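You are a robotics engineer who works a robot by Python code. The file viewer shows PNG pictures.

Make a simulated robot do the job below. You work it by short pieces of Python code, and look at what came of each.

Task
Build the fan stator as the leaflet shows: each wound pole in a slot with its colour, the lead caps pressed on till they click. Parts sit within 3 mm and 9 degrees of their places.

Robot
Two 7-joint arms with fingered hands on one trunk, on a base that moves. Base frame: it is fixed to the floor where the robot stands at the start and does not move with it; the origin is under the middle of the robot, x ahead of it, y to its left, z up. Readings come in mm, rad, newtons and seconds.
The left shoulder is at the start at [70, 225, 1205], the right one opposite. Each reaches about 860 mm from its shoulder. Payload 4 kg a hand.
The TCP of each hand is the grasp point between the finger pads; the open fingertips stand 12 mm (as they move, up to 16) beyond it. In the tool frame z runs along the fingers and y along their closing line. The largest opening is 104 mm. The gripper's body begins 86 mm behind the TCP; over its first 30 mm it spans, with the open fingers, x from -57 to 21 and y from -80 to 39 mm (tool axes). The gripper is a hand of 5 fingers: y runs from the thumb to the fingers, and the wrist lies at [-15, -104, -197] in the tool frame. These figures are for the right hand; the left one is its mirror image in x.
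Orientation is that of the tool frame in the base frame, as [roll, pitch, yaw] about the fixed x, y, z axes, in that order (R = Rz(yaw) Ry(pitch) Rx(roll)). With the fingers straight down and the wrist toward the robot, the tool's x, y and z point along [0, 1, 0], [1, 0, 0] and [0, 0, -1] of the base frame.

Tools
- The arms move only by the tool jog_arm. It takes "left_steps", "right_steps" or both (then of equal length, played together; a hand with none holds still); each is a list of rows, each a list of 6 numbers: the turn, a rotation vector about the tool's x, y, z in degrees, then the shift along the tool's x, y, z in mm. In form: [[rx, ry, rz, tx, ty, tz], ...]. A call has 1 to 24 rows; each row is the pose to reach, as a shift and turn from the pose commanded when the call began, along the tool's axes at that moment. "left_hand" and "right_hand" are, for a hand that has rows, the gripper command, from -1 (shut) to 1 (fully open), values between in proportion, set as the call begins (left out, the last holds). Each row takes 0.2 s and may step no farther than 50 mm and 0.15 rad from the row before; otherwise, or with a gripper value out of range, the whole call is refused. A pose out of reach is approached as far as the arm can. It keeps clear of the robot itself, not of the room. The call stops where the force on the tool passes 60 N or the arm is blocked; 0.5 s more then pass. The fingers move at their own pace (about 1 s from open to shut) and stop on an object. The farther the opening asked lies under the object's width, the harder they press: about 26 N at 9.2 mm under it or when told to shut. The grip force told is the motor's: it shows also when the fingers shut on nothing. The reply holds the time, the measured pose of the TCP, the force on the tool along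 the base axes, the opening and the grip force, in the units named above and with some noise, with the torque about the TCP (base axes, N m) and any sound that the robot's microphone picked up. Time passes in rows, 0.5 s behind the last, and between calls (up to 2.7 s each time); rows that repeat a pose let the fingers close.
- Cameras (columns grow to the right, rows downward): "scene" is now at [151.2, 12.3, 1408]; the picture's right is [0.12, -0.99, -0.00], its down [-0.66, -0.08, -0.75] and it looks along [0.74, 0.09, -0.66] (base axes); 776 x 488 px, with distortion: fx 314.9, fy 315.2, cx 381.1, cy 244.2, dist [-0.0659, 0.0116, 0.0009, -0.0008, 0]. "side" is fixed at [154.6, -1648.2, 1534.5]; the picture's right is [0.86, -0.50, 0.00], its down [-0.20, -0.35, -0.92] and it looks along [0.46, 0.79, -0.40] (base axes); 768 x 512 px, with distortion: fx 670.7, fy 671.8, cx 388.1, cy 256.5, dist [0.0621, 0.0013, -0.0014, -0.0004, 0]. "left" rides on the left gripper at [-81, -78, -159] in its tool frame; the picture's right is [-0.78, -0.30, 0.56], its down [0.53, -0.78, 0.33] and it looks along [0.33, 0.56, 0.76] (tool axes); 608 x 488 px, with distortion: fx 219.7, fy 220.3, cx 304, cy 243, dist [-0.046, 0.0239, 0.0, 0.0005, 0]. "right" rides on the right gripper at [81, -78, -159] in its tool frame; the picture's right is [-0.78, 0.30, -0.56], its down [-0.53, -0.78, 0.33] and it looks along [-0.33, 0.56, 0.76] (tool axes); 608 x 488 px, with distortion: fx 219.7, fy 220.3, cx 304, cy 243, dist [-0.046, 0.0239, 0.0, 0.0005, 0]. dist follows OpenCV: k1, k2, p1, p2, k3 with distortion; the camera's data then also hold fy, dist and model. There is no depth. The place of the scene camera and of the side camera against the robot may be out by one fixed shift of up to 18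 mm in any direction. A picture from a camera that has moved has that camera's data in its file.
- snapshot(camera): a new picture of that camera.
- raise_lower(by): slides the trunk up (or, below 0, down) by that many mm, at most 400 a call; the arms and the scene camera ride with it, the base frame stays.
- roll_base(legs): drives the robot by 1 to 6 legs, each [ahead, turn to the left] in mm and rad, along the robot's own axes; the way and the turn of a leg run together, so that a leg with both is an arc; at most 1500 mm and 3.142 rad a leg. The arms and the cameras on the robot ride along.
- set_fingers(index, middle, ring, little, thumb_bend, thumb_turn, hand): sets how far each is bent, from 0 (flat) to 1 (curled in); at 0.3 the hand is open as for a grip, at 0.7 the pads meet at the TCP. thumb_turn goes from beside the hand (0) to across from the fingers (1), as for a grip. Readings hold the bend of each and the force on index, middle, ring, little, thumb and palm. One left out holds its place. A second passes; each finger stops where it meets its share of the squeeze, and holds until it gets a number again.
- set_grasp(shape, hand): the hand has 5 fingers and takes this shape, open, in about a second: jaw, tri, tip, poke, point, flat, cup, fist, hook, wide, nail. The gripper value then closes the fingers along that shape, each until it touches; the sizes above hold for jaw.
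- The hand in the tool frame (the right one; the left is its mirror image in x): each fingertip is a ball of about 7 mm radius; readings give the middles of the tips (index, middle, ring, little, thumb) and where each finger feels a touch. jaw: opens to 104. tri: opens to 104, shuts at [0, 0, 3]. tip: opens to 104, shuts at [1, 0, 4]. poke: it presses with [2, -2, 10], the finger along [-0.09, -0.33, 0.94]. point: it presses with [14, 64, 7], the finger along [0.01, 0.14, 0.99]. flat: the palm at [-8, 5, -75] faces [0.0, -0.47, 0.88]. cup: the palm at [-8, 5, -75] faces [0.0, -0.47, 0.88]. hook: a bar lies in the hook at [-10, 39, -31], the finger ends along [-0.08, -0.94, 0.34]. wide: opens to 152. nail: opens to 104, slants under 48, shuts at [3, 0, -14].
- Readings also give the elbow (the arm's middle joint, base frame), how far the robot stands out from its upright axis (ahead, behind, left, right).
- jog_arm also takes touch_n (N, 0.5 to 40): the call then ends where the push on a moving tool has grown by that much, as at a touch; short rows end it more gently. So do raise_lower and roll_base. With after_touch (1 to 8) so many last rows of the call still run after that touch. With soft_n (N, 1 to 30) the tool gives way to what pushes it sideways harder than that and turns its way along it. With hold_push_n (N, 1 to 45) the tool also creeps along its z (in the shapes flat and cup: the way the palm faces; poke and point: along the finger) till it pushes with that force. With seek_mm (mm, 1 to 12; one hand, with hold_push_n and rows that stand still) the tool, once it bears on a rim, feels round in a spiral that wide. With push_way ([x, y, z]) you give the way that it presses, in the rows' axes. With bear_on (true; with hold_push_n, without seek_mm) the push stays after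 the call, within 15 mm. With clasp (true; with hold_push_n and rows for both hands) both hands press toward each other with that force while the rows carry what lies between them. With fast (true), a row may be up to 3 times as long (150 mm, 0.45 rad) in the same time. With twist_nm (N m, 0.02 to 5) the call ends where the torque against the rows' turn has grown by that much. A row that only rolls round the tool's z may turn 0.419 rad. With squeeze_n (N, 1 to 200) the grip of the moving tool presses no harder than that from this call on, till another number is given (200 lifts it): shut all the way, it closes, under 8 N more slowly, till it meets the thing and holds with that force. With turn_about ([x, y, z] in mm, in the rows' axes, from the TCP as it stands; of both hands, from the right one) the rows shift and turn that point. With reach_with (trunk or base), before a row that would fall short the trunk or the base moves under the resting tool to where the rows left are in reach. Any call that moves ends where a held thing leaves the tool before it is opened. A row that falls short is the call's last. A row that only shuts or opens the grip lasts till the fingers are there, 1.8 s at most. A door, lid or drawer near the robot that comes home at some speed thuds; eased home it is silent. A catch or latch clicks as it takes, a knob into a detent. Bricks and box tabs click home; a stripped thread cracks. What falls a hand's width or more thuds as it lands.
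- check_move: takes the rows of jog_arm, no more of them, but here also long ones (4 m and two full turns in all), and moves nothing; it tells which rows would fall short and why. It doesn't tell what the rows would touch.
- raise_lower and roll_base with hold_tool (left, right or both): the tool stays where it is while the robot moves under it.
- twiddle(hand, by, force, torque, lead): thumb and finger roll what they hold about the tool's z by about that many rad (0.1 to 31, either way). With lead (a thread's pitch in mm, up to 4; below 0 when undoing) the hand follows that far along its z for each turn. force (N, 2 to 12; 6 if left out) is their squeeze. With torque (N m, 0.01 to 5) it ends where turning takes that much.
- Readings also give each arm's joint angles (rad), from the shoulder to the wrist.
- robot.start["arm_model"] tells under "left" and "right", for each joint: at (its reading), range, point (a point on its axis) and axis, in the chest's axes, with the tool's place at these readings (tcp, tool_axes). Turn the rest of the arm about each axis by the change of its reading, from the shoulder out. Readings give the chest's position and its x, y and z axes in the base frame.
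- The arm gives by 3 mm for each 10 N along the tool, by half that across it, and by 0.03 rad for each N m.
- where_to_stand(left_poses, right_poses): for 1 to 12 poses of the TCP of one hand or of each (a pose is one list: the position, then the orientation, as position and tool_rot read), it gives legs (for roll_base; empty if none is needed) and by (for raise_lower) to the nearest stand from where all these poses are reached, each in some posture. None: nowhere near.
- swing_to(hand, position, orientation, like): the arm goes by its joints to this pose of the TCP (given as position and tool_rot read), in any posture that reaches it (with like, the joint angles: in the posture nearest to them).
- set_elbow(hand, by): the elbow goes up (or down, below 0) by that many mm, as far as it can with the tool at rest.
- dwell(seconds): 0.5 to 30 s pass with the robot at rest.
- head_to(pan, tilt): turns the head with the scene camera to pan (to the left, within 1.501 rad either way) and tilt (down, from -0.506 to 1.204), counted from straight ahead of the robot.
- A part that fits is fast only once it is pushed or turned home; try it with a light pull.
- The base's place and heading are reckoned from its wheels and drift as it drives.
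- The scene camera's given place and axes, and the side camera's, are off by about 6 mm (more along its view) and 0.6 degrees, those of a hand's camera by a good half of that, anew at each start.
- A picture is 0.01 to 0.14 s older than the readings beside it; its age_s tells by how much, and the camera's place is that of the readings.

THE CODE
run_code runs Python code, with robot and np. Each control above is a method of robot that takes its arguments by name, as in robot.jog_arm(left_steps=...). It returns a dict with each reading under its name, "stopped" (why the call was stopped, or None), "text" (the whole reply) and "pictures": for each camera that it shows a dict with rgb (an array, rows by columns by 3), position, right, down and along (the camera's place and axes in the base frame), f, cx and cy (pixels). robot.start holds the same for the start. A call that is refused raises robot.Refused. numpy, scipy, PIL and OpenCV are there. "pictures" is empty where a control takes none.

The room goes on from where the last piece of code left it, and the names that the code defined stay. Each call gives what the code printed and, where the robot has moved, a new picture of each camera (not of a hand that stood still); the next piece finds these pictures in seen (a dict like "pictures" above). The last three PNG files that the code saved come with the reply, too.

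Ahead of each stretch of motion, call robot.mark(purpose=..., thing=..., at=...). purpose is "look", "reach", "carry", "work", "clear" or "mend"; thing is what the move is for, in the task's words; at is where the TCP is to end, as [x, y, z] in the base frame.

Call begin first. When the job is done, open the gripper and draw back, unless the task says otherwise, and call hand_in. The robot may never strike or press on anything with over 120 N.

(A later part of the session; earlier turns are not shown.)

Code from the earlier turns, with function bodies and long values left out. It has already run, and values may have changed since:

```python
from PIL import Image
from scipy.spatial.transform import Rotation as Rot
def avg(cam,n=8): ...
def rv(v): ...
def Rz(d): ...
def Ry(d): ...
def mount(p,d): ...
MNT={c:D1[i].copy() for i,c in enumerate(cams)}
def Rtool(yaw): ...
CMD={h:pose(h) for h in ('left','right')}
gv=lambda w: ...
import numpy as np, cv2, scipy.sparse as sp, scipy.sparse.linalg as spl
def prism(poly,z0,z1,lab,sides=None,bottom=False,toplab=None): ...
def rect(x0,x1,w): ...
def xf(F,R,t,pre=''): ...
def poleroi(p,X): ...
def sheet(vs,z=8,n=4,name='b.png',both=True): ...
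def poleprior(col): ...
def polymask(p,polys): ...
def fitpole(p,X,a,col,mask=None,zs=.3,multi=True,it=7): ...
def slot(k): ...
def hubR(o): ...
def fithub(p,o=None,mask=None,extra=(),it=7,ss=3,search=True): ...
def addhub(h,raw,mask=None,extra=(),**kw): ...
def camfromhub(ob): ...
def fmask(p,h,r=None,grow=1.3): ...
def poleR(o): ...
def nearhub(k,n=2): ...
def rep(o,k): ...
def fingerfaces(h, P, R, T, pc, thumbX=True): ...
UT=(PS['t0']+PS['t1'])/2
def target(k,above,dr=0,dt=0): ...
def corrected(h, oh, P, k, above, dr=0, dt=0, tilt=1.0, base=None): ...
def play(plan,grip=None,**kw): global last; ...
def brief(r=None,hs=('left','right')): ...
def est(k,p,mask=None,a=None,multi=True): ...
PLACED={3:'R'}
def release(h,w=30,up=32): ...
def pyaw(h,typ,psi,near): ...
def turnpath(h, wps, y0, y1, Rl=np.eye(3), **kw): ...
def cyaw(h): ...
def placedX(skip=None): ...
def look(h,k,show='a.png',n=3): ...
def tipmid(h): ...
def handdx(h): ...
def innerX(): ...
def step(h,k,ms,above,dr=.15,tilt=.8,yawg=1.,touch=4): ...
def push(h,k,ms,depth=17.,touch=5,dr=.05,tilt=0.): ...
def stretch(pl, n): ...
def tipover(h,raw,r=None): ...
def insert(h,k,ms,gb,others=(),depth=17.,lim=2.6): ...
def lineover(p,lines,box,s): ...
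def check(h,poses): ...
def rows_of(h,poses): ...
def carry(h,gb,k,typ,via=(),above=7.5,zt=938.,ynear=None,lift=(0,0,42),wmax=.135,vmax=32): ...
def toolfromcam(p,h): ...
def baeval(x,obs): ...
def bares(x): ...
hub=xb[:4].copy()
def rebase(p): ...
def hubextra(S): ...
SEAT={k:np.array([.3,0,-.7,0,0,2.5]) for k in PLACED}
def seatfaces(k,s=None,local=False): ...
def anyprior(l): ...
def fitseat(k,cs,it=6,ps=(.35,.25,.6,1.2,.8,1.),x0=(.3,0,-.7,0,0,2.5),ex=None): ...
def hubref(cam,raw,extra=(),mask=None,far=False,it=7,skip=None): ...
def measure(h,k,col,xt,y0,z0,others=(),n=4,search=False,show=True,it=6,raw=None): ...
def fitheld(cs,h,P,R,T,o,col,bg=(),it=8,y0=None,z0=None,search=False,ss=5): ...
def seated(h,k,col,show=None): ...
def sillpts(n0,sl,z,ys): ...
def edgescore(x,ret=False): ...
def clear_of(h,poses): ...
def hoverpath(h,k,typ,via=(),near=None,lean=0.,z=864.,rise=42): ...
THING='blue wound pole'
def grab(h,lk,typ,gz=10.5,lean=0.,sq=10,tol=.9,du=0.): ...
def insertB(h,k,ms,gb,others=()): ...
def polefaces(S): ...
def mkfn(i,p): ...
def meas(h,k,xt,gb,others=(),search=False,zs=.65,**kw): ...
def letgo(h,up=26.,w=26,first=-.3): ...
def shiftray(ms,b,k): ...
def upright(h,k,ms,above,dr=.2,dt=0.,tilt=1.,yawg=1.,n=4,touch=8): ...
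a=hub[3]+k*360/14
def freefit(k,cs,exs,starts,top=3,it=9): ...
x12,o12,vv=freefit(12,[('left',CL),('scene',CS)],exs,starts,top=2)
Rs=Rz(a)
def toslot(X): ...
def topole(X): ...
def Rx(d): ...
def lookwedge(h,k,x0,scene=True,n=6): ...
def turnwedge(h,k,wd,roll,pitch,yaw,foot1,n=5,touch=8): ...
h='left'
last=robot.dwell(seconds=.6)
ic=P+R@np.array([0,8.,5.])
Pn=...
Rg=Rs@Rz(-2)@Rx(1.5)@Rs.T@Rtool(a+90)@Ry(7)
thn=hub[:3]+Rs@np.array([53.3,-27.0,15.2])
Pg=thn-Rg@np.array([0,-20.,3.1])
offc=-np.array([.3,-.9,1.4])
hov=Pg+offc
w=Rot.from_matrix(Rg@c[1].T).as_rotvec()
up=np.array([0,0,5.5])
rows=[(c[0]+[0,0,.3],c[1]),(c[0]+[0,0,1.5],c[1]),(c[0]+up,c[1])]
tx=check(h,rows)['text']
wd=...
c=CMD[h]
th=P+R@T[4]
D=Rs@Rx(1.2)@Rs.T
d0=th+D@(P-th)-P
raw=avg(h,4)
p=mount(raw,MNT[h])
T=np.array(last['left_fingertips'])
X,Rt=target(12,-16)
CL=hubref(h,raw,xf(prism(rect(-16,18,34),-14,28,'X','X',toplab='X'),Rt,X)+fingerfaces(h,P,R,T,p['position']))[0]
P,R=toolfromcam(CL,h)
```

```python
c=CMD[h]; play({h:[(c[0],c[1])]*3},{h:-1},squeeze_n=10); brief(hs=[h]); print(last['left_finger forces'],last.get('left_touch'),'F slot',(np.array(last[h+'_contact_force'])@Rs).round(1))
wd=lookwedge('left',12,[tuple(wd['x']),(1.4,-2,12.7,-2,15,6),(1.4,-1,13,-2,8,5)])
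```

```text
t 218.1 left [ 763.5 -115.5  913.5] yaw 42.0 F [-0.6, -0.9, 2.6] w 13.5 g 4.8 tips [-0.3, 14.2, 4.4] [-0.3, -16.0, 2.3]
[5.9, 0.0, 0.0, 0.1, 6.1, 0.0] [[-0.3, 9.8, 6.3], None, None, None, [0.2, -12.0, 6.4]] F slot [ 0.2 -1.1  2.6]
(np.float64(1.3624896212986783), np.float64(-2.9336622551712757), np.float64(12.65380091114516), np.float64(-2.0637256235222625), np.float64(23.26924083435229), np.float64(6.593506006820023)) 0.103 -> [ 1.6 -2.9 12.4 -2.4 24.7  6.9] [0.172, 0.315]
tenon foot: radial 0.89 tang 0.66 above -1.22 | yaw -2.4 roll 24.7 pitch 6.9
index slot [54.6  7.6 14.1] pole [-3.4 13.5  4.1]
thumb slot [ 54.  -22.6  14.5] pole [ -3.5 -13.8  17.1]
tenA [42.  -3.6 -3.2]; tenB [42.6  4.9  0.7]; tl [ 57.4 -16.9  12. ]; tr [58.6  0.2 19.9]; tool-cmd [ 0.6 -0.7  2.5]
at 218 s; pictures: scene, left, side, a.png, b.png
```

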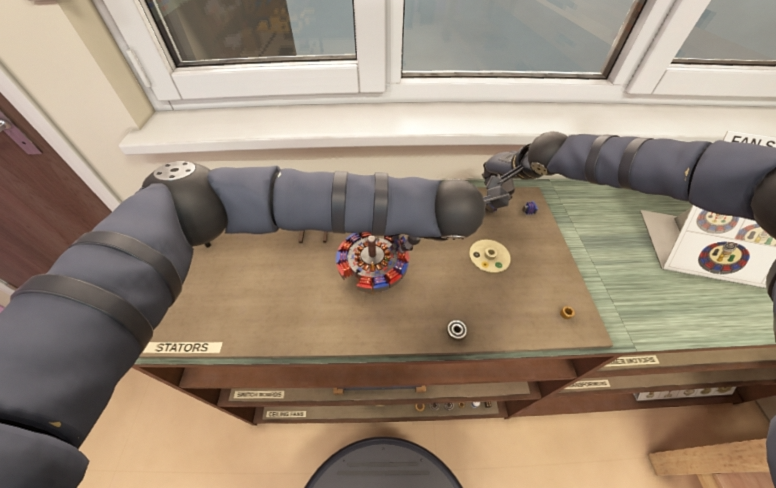

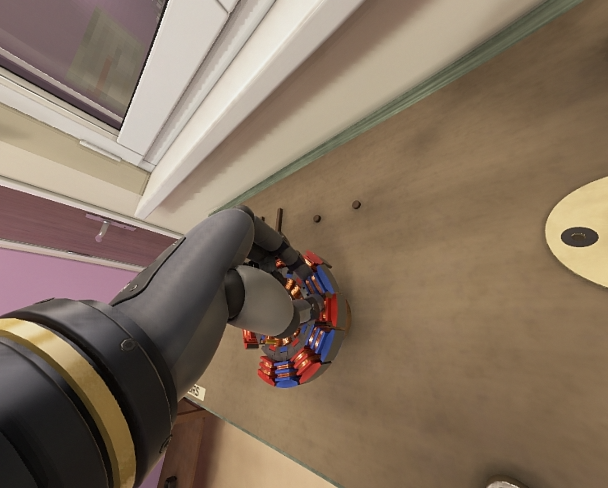

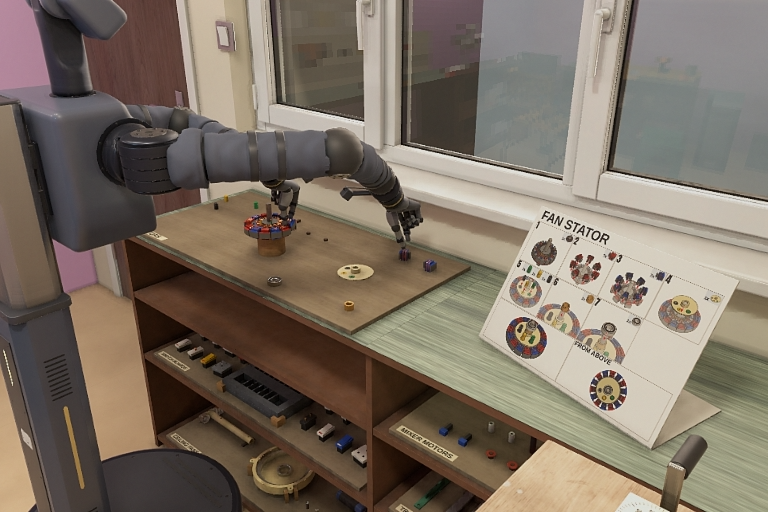

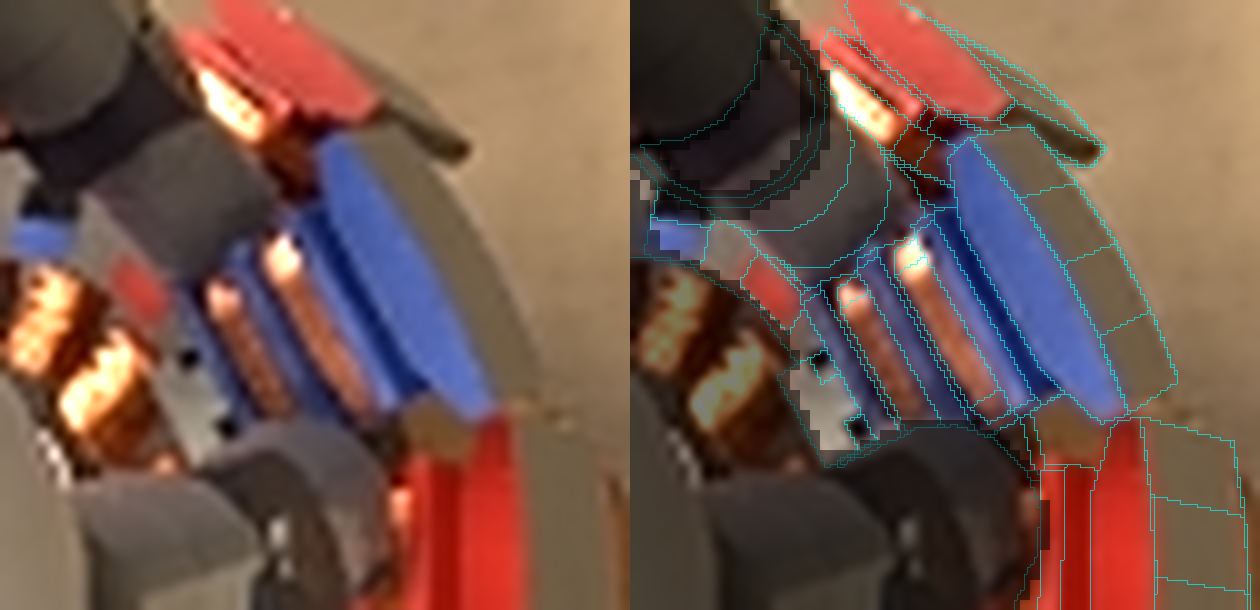

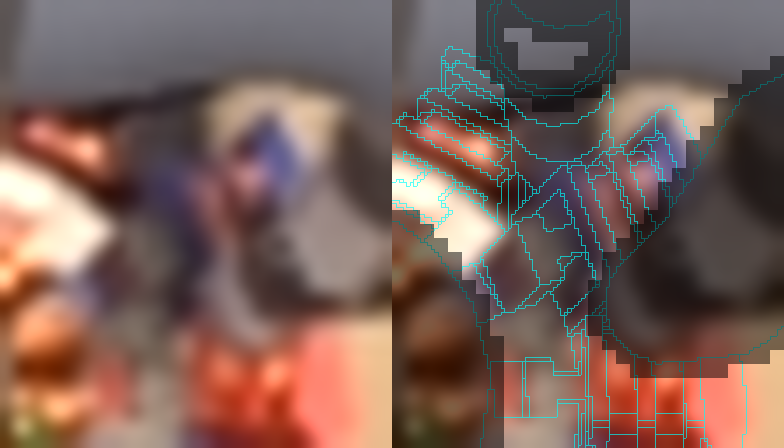

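```python
c=CMD[h]; tot=Rs@np.array([-.6,5.5,1.8])
play({h:[(c[0]+tot*t,c[1]) for t in (.2,.4,.6,.8,1.)]},touch_n=9,squeeze_n=7); brief(hs=[h]); print(last['left_finger forces'],last.get('left_touch'),'F slot',(np.array(last[h+'_contact_force'])@Rs).round(1))
wd=lookwedge('left',12,[tuple(wd['x']),(1.4,-2,12.,-2,15,6),(1.2,-1,11,-2,8,5),(1.2,-1,8,-1,5,5),(1.2,-1,5,-1,3,4),(.3,0,-.5,0,0,2.5),(1.4,-1,14,-2,10,6)])
```

```text
t 219.6 left [ 764.8 -112.9  914. ] yaw 42.0 F [-2.3, -3.4, 3.6] w 13.6 g 5.1 tips [-0.6, 12.7, 4.0] [-0.6, -17.6, 2.9]
[3.2, 0.0, 0.0, 0.0, 8.8, 0.0] [[-1.0, 8.2, 5.5], None, None, None, [-0.4, -11.6, 5.7]] F slot [ 0.9 -4.   3.6]
(1.4, -2, 12.0, -2, 15, 6) 0.11 -> [ 1.1 -2.1 11.5 -0.6 16.6  7.3] [0.187, 0.269]
tenon foot: radial 0.19 tang 0.05 above -2.34 | yaw -0.6 roll 16.6 pitch 7.3
index slot [53.8  9.6 14.4] pole [-3.7 14.3  6.7]
thumb slot [ 53.1 -20.7  13.9] pole [ -4.6 -14.9  14.8]
tenA [41.5 -4.4 -3.7]; tenB [41.8  4.6 -1. ]; tl [ 57.5 -14.8  13. ]; tr [58.1  3.3 18.4]; tool-cmd [-1.2 -1.7  0.7]
at 220 s; pictures: scene, side, a.png, b.png
```

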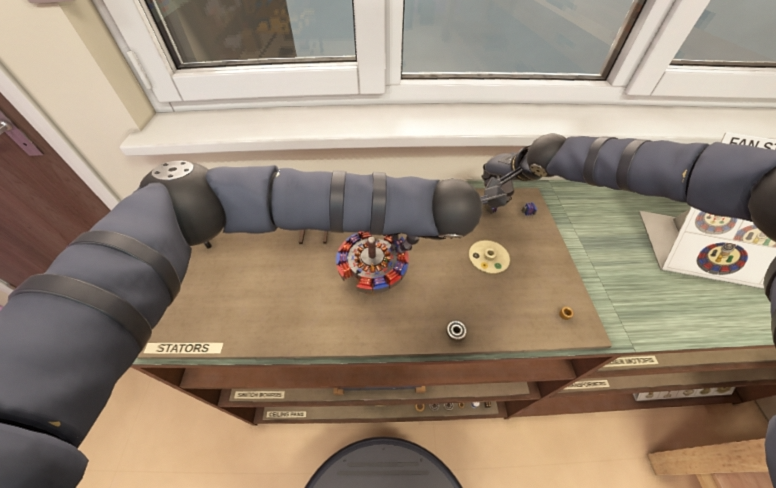

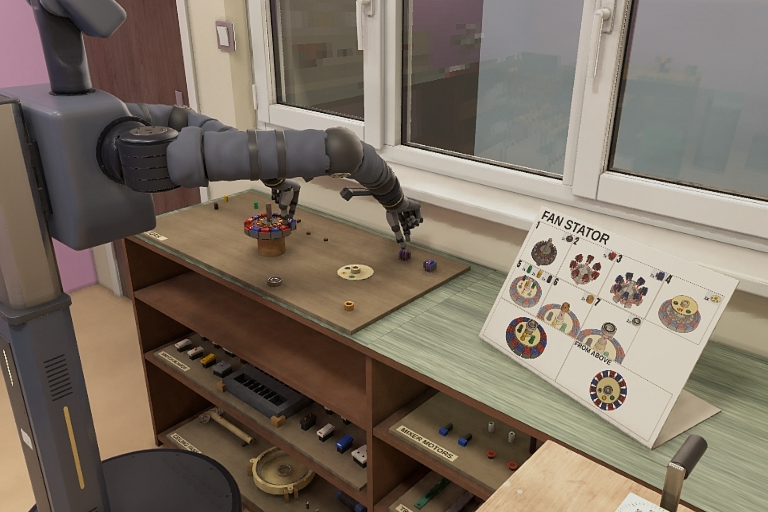

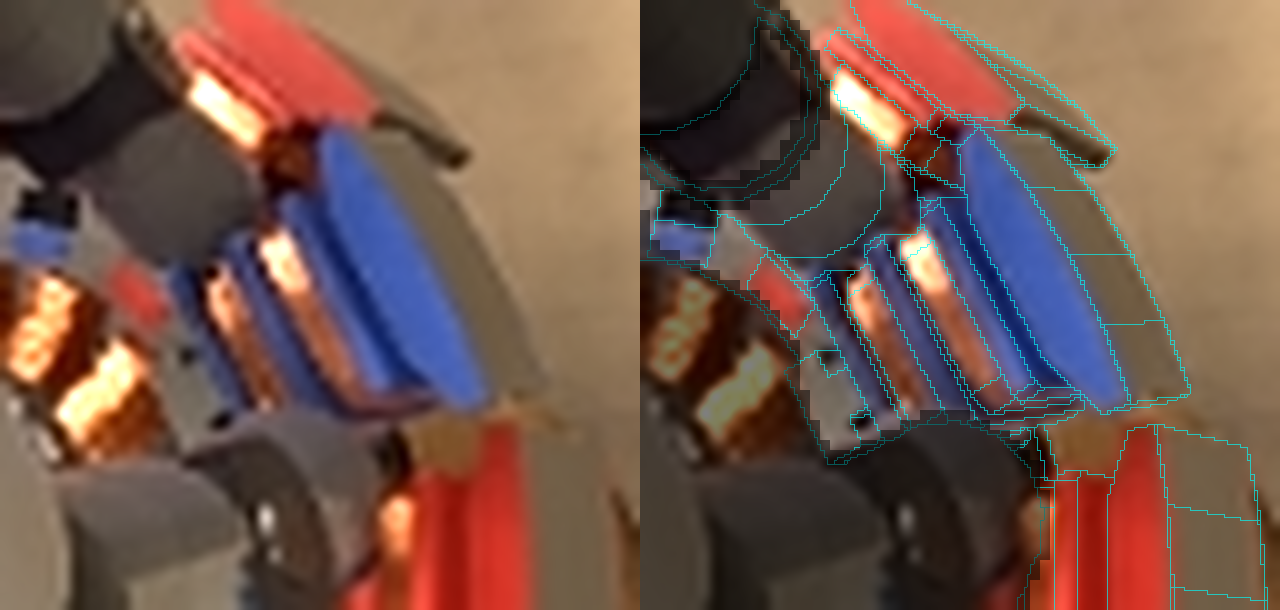

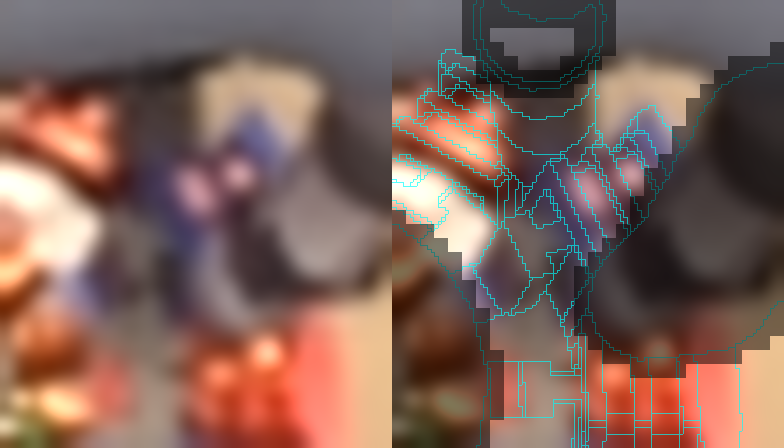

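```python
c=CMD[h]; tot=Rs@np.array([-.2,3.0,2.0])
play({h:[(c[0]+tot*t,c[1]) for t in (.25,.5,.75,1.)]},touch_n=8); brief(hs=[h]); print(last['left_finger forces'],last.get('left_touch'),'F slot',(np.array(last[h+'_contact_force'])@Rs).round(1))
wd=lookwedge('left',12,[tuple(wd['x']),(1.2,-1,11,-2,8,5),(1.2,-1,8,-1,5,5),(1.2,-1,5,-1,3,4),(.3,0,-.5,0,0,2.5),(1.4,-1,13,-2,10,6),(1,0,12,0,3,6)])
```

```text
t 221.0 left [ 768.2 -107.3  914.1] yaw 42.0 F [0.0, -0.5, 0.2] w 0.0 g 0.1 tips [-0.7, 8.0, 5.4] [0.3, -8.4, 3.1]
STOPPED: stopped in row 4 (left hand): the held thing left the tool; the commanded pose is now the measured one
[0.0, 0.0, 0.0, 0.0, 0.1, 0.0] None F slot [ 0.4 -0.3  0.2]
(0.3, 0, -0.5, 0, 0, 2.5) 0.157 -> [ 0.1 -0.1 -0.2  0.8 -0.2  2.8] [0.274, 0.329]
tenon foot: radial -0.24 tang -0.31 above -15.54 | yaw 0.8 roll -0.2 pitch 2.8
index slot [52.9 10.3 13.3] pole [-3.3 10.3 21.4]
thumb slot [51.7 -6.2 14.7] pole [-4.8 -6.1 22.7]
tenA [ 41.3  -5.  -15.5]; tenB [ 41.1   4.4 -15.6]; tl [56.  -9.5  4.6]; tr [55.8  9.4  4.5]; tool-cmd [ 0.1  0.3 -0.8]
at 221 s; pictures: scene, left, side, a.png, b.png
```

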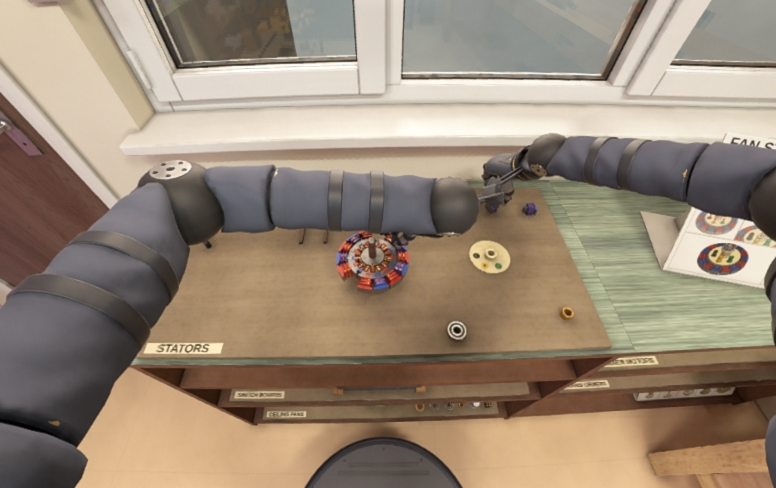

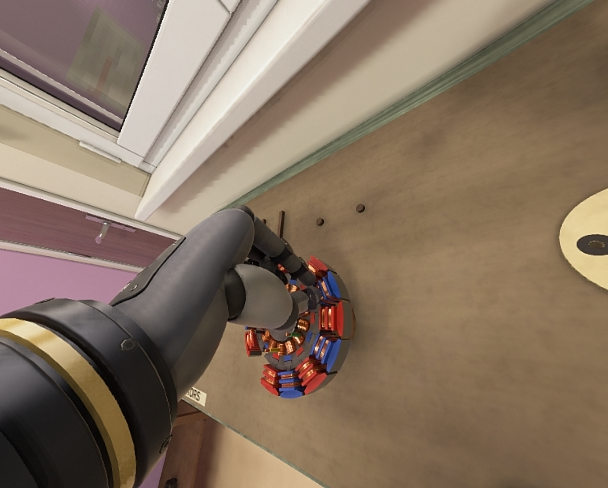

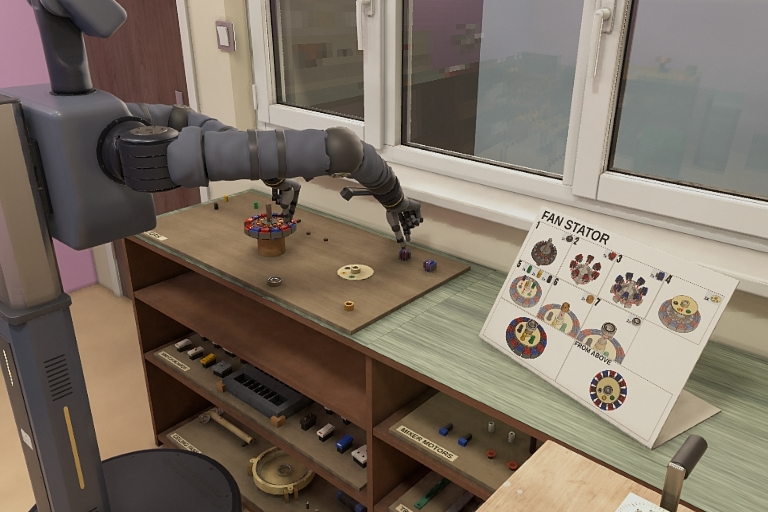

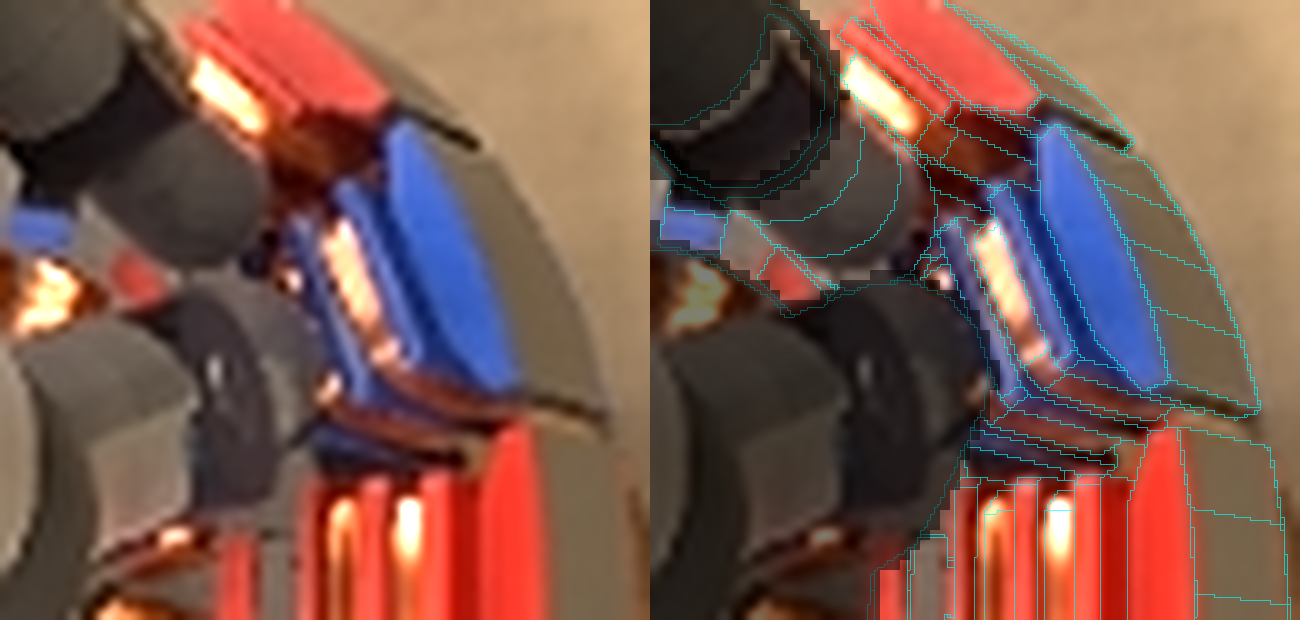

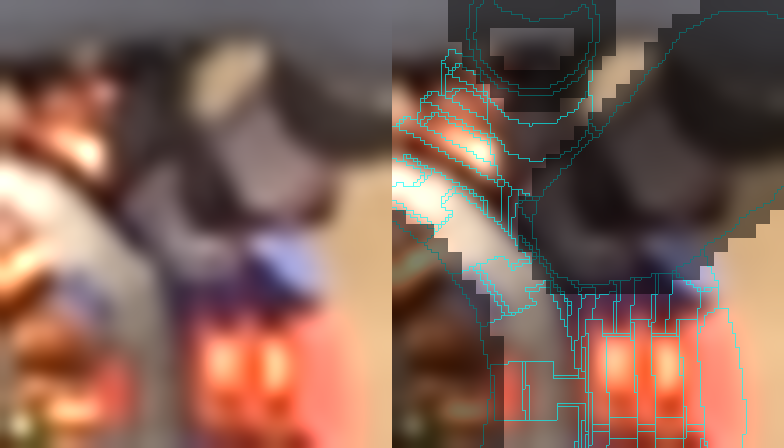

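```python
PLACED[12]='B'; SEAT[12]=wd['x'].copy(); C12=wd['C']
h='left'; p0=CMD[h][0]; g=np.array([815,274,868.])
pl=turnpath(h,[p0+[0,0,14],p0+[6,12,46],(790,60,950),(810,225,900),g],cyaw(h),-9,Ry(8),vmax=38,wmax=.14,blend=18); tx=check(h,pl)['text']; print(len(pl),tx[:40])
if tx.startswith('every'):
    robot.mark(purpose='clear',thing=THING,at=[float(v) for v in g])
    play({h:pl},{h:gv(28)}); brief()
    rawG=avg('left',8); pG=mount(rawG,MNT['left'])
    lkr=look('right','B4',show='b.png')
```

```text
clearance sill, shaft (37.0, 33.3)
13 every row is in reach
left fingertips at
t 224.1 left [814.5 276.7 873.2] yaw -8.4 F [0.2, -0.4, 0.3] w 27.4 g 0.0 tips [0.2, 21.1, 4.0] [-0.6, -22.0, 3.0]
t 224.1 right [1010.6 -293.9  863.5] yaw 42.8 F [0.4, -0.8, 0.3] w 34.0 g 0.0 tips [0.0, 24.7, 3.1] [0.5, -25.0, 3.7]
B4 was [1006.8 -295.9  825.6  133. ] now [1007.86 -295.24  825.36  132.9 ] cost 0.065 tool [1012.2 -294.   862.7]
at 224 s; pictures: scene, left, side, b.png
```

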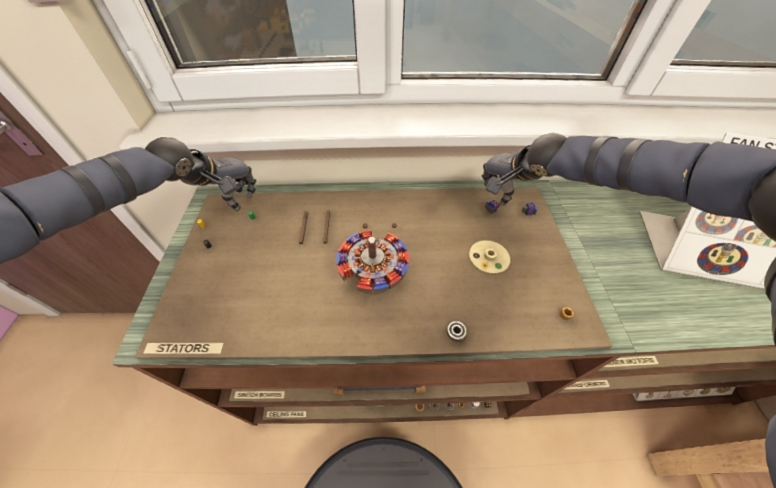

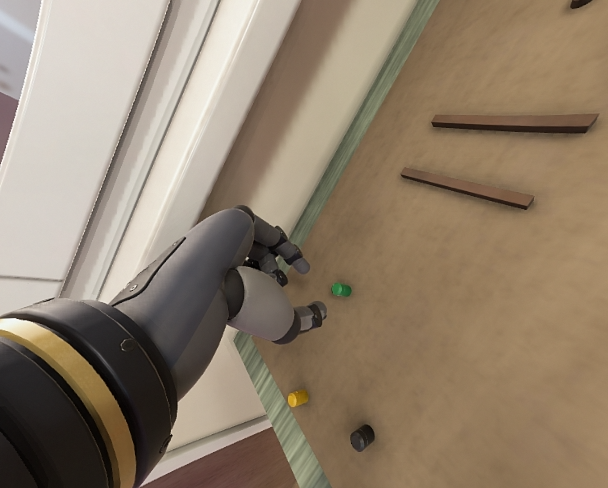

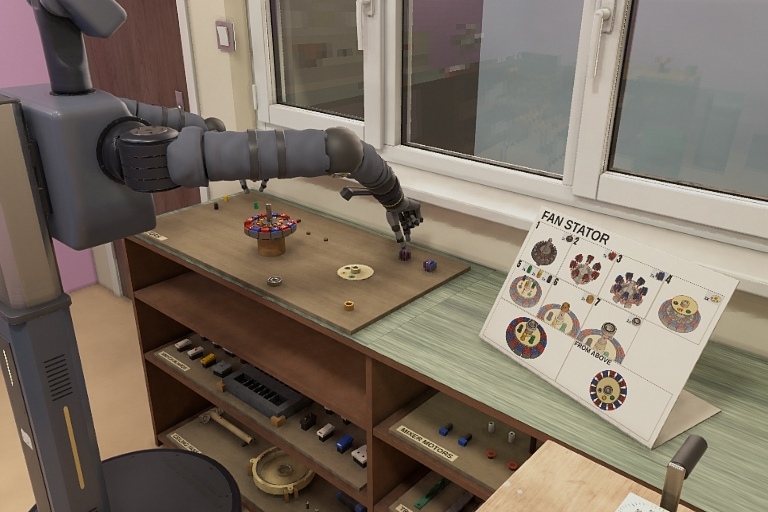

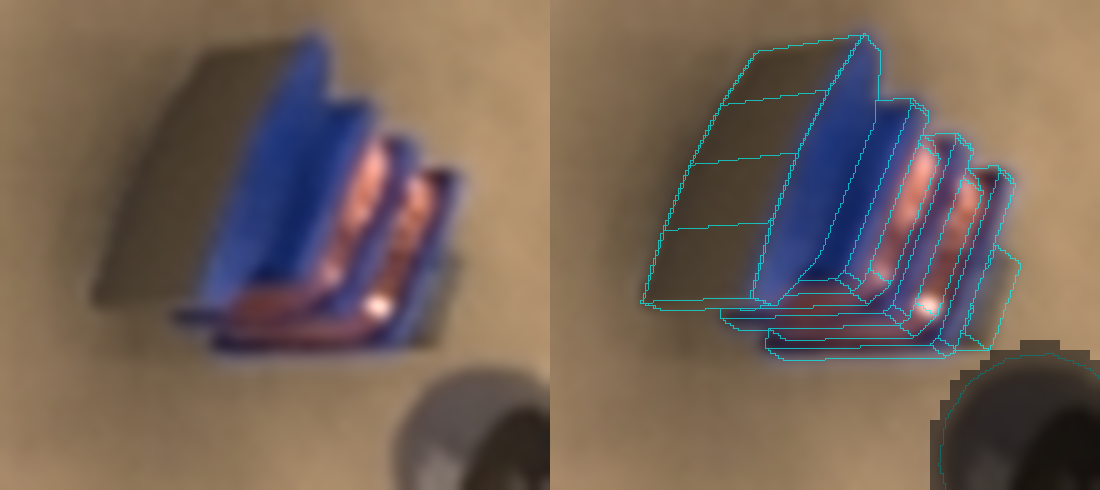

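```python
gb=grab('right',lkr,'B',gz=12.6,lean=-15,tol=.8)
print(gb, last['right_finger forces'],last.get('right_touch'))
```

```text
before closing: pinch point off by [ 0.8  -0.7   0.01] cost 0.093
t 226.8 right [1006.4 -294.3  839.3] yaw 42.8 F [0.0, 0.5, 0.1] w 13.0 g 10.7 tips [0.9, 12.0, 4.1] [-0.2, -16.8, 3.2]
{'rel': array([ 2.59986426, -0.10358216, 12.56082883]), 'psi': np.float64(133.0942993593151), 'R': array([[-0.66037852,  0.73008033,  0.17573537],
       [ 0.70616526,  0.68335921, -0.18533975],
       [-0.25540329,  0.00170383, -0.96683311]]), 'y': np.float64(42.9028587916952), 'lean': -15, 'gz': np.float64(12.592134611113442)} [10.1, 0.0, 0.0, 0.0, 10.0, 0.0] [[-0.4, 8.1, 3.5], None, None, None, [0.0, -10.3, 3.2]]
at 227 s; pictures: scene, right, side
```

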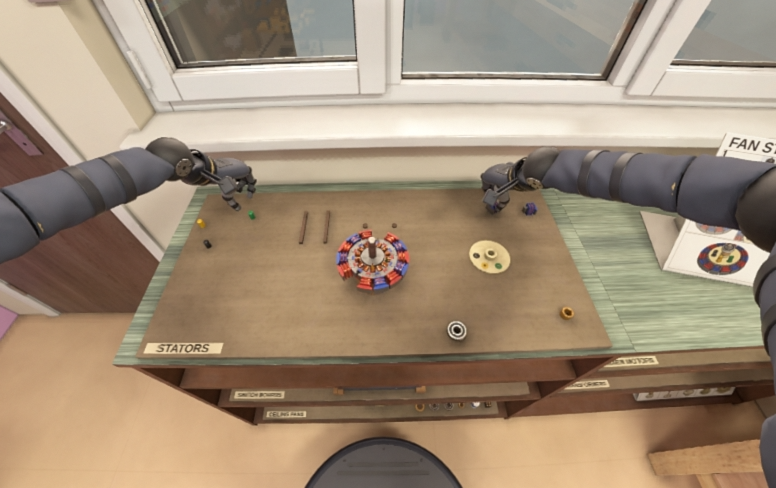

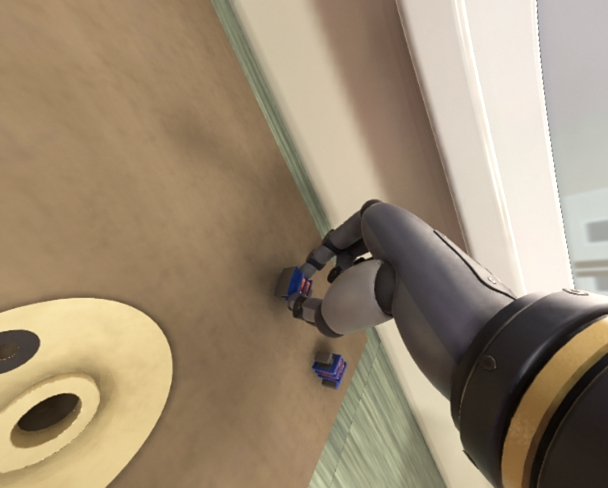

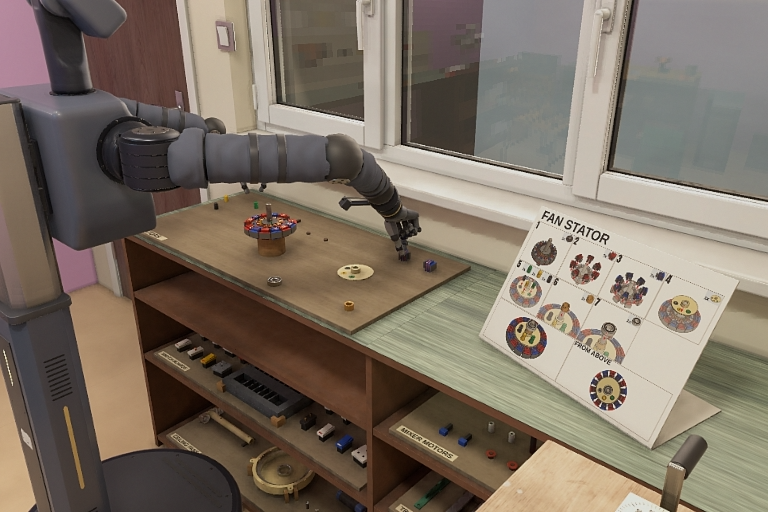

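```python
pP1=mount(avg('right',6),MNT['right'])
xt=carry('right',gb,6,'B',via=[(850,-235,928),(715,-160,954),(679,-108,955)],lift=(-8,3,42),ynear=70,above=11,zt=948,vmax=36)
if xt is not None:
    ms=meas('right',6,xt,gb,search=True,others=('scene',)); Image.fromarray(np.hstack(ms['vv'][1].show(16,1.5))).save('b.png')
```

```text
clearance sill, shaft (38.8, 35.6)
15 rows
t 230.3 right [680.1 -47.1 924.5] yaw 67.6 F [-0.9, -0.2, 0.7] w 11.7 g 10.7 tips [0.9, 12.0, 4.1] [-0.2, -16.8, 3.2]
in tool [ 2.93 -3.38 12.3 ] tipmid -2.4 sd [0.22 0.24 0.41 0.88 1.04 0.72] cost [0.23, 0.469]
hub err [ 0.88 -0.34 -0.08  0.06 -0.03 -0.29] sd [0.07 0.03 0.07] tool-cmd [ 3.   1.9 -1.6]
tenon foot: radial -1.44 tang -3.02 above 10.37 | yaw -0.2 roll -0.5 pitch -0.8
at 230 s; pictures: scene, right, side, a.png, b.png
```

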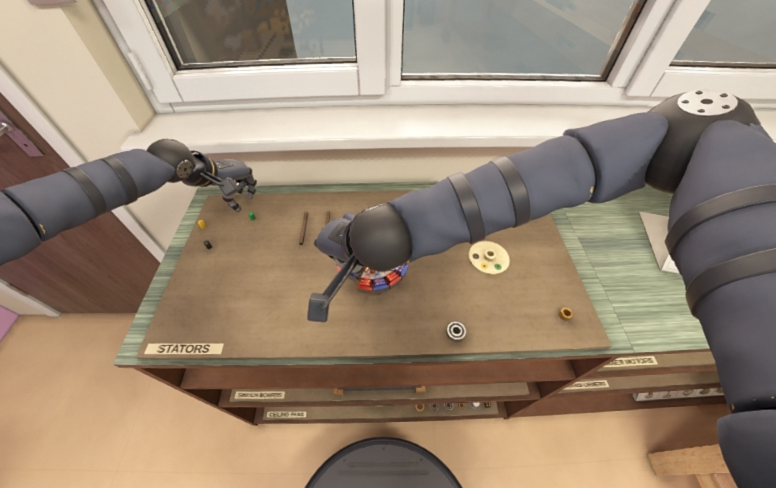

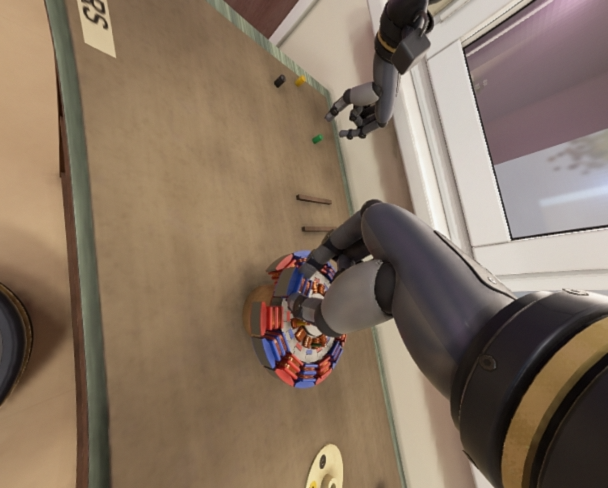

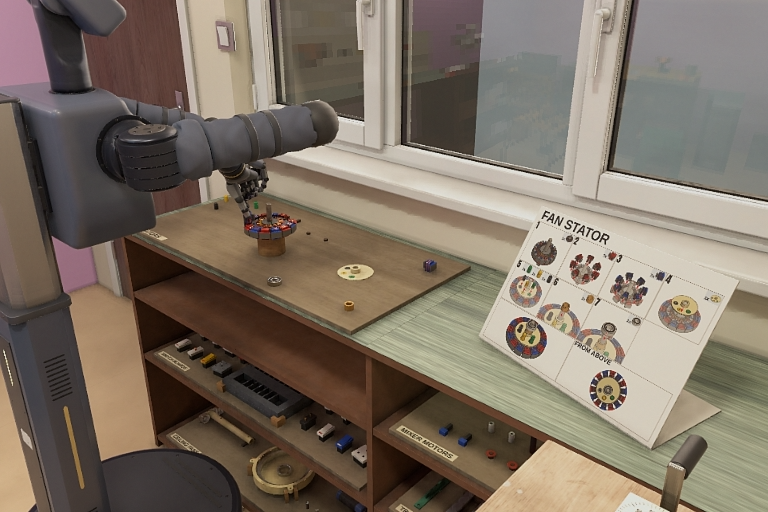

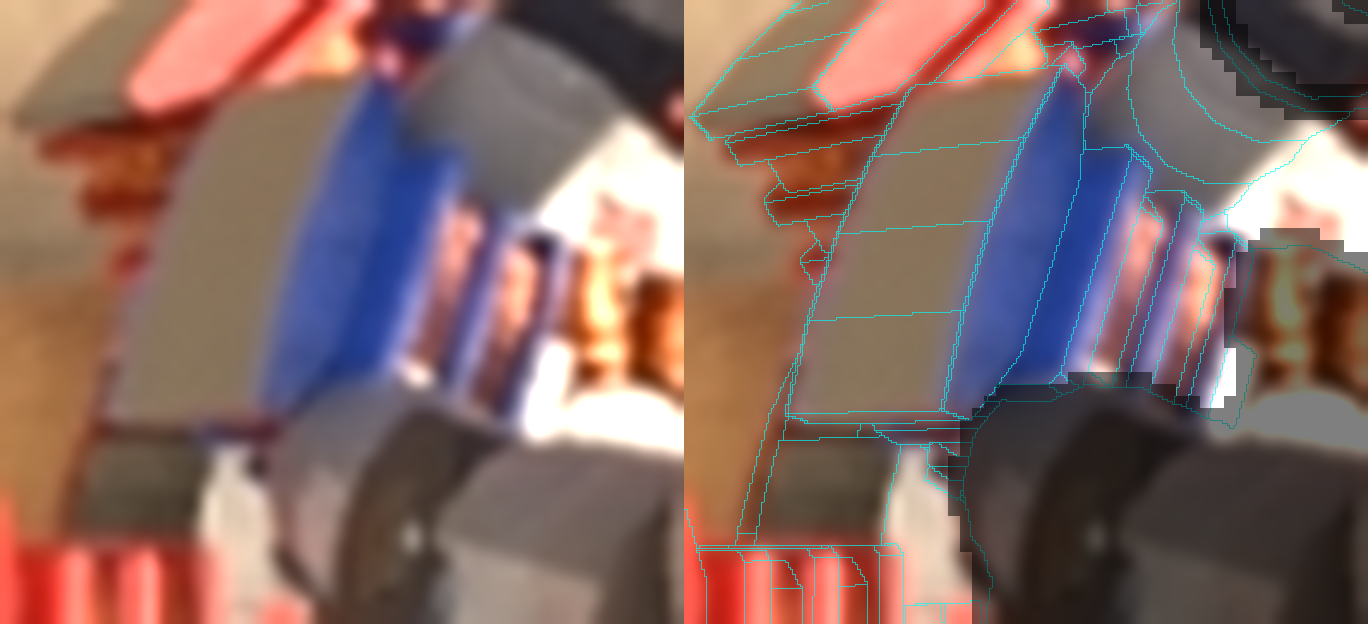

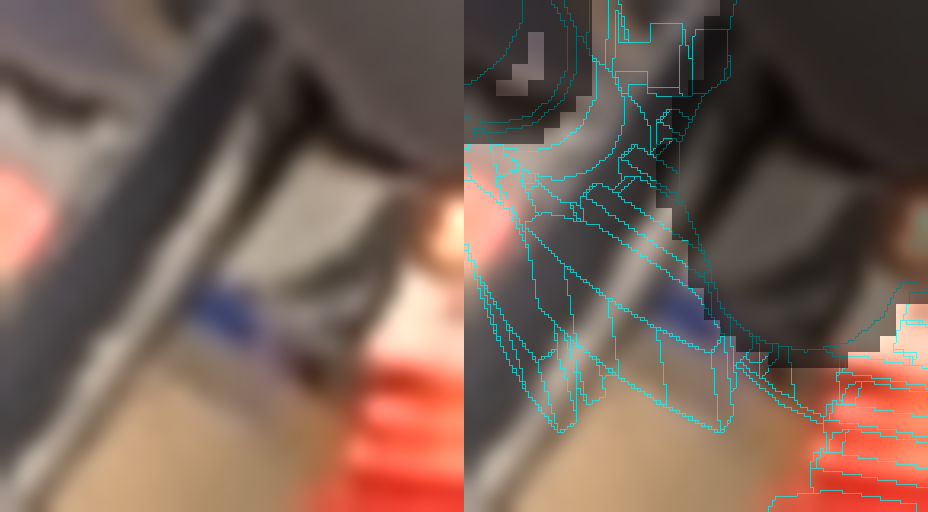

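```python
def step2(h,k,ms,above,dr=.3,dt=0.,tilt=0.,yawg=0.,touch=4):
    oh=ms['o'].copy(); T0=np.array(last[h+'_fingertips'])
    Xt,Rt=target(k,above,dr,dt); Rp=poleR(oh); foot=np.array([UT,0,-8.])
    w=Rot.from_matrix(Rt@Rp.T).as_rotvec(); w[:2]*=tilt; w[2]*=yawg; D=rv(w)
    Pn=(Xt+Rt@foot)+D@(ms['P']-(oh[:3]+Rp@foot)); c=CMD[h]; tg=(c[0]+(Pn-ms['P']),D@c[1]); dz=c[0][2]-tg[0][2]
    rows=[(tg[0]+[0,0,dz*.88],tg[1]),(tg[0]+[0,0,dz*.4],tg[1]),tg] if dz>2 else [tg]
    play({h:rows},**({'touch_n':touch} if touch else {})); brief(hs=[h])
    xt=ms['x'].copy(); Rn=D@Rp; xt[3]=np.degrees(np.arctan2(Rn[1,0],Rn[0,0])); xt[4:]*=1-tilt
    T1=np.array(last[h+'_fingertips']); xt[:3]+=((T1[0]+T1[4])-(T0[0]+T0[4]))/2*[1,1,0]
    return xt
ms=meas('right',6,ms['x'].copy(),gb,show=False,n=6); msb=shiftray(ms,.6,6)
xt=step2('right',6,msb,3.2,dr=.7)
ms=meas('right',6,xt,gb,n=6); msb=shiftray(ms,.6,6)
```

```text
in tool [ 2.83 -3.38 12.31] tipmid -2.4 sd [0.26 0.27 0.47 0.79 0.9  0.78] cost [0.212]
hub err [ 0.85 -0.34 -0.02  0.07  0.01 -0.28] sd [0.07 0.03 0.07] tool-cmd [ 3.1  1.9 -1.7]
tenon foot: radial -1.62 tang -2.63 above 10.40 | yaw -1.3 roll 0.6 pitch -0.4
tenon foot: radial -1.99 tang -2.85 above 9.98 | yaw -1.3 roll 0.6 pitch -0.4
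t 231.4 right [676.9 -48.6 917.1] yaw 67.5 F [-0.4, -0.7, 0.2] w 11.7 g 10.0 tips [0.9, 12.0, 4.1] [-0.2, -16.8, 3.2]
in tool [ 2.68 -3.14 12.32] tipmid -2.4 sd [0.28 0.27 0.46 0.72 0.89 0.85] cost [0.19]
hub err [ 0.58 -0.25 -0.88  0.1   0.   -0.22] sd [0.08 0.03 0.08] tool-cmd [ 2.9  2.7 -1.9]
tenon foot: radial 1.31 tang -0.78 above 3.44 | yaw -1.3 roll 0.3 pitch -0.3
tenon foot: radial 0.95 tang -0.99 above 3.01 | yaw -1.3 roll 0.3 pitch -0.3
at 231 s; pictures: scene, right, side, a.png
```

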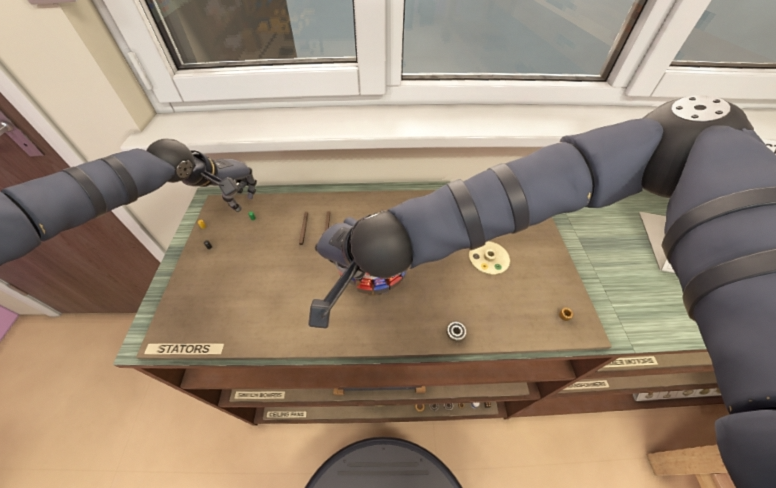

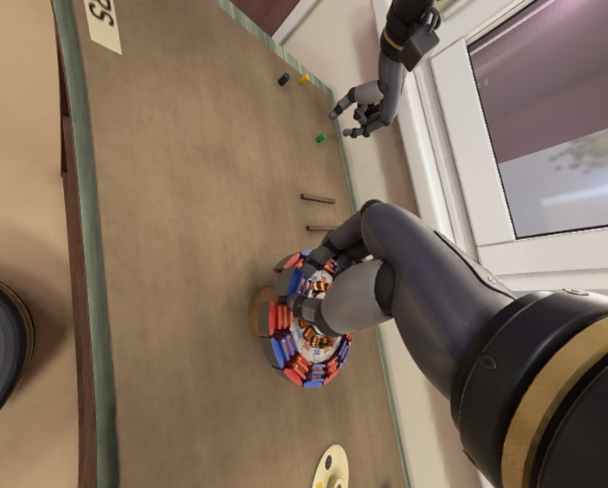

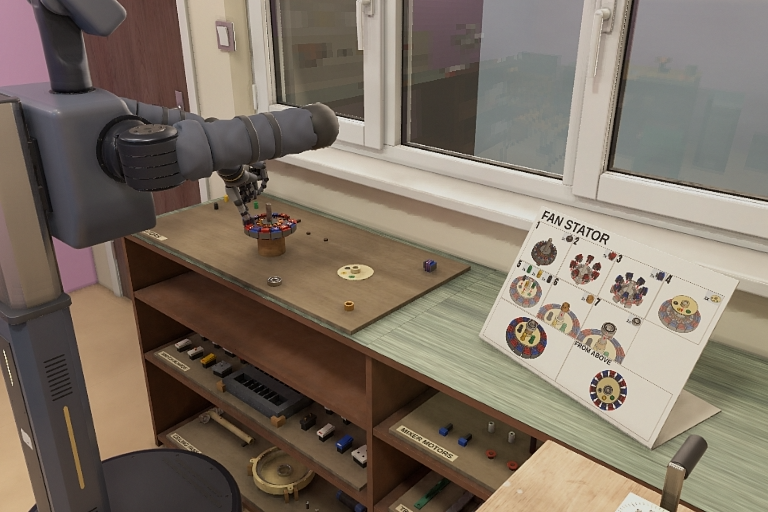

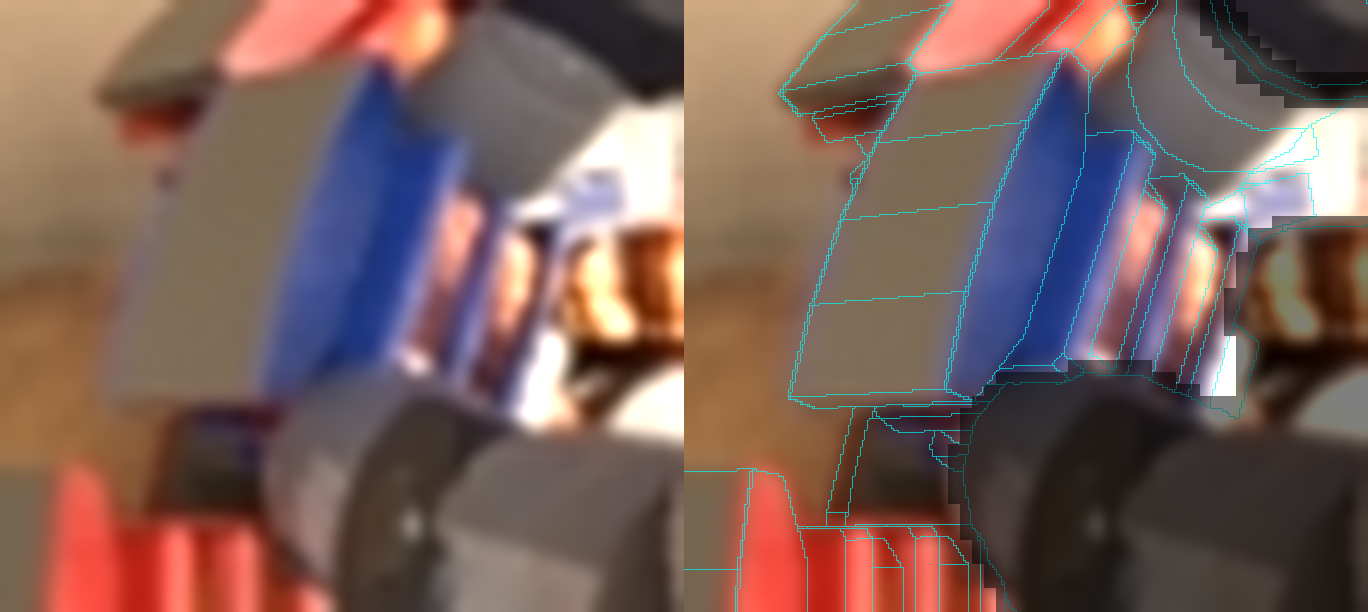

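```python
def push2(h,k,ms,dr,dt,depth=9.,touch=6,yawg=.6):
    oh=ms['o']; above=ms['d'][2]; Xt,Rt=target(k,above,dr,dt); Rp=poleR(oh); foot=np.array([UT,0,-8.])
    w=Rot.from_matrix(Rt@Rp.T).as_rotvec(); w[:2]=0; w[2]*=yawg; D=rv(w)
    Pn=(Xt+Rt@foot)+D@(ms['P']-(oh[:3]+Rp@foot)); c=CMD[h]; tg=(c[0]+(Pn-ms['P']),D@c[1]); tot=above+depth
    robot.mark(purpose='work',thing=THING,at=[float(v) for v in tg[0]-[0,0,above+4]])
    zs=[0.]
    while zs[-1]<tot-.01: zs.append(min(tot,zs[-1]+1.3))
    play({h:[(tg[0]-[0,0,z],tg[1]) for z in zs]},touch_n=touch); brief(hs=[h]); print(last[h+'_finger forces'],last.get(h+'_touch'))
    went=tg[0][2]-CMD[h][0][2]; print('commanded foot height %.1f'%(above-went)); return above-went
hh=push2('right',6,ms,.85,-.3,yawg=0.,touch=5)
ms=meas('right',6,ms['x'].copy(),gb,n=6)
```

```text
t 234.2 right [676.5 -49.8 910.3] yaw 67.6 F [-0.5, 0.0, 1.1] w 11.7 g 9.6 tips [0.9, 12.0, 4.1] [-0.2, -16.8, 3.2]
STOPPED: stopped in row 11 (right hand): the force on the tool changed by as much as was asked; the commanded pose now lies on the row's line, as far along as 
[11.7, 0.0, 0.0, 0.0, 12.1, 0.0] [[1.0, 7.9, 4.5], None, None, None, [-0.4, -12.0, 3.6]]
commanded foot height -3.6
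in tool [ 2.36 -3.46 12.57] tipmid -2.4 sd [0.32 0.27 0.48 0.73 0.89 0.94] cost [0.178]
hub err [ 0.75  0.15 -0.98  0.18 -0.09 -0.3 ] sd [0.09 0.03 0.09] tool-cmd [ 2.3  2.8 -3.2]
tenon foot: radial 0.99 tang 0.09 above -4.77 | yaw -1.5 roll -0.3 pitch 0.8
at 234 s; pictures: scene, right, side, a.png
```

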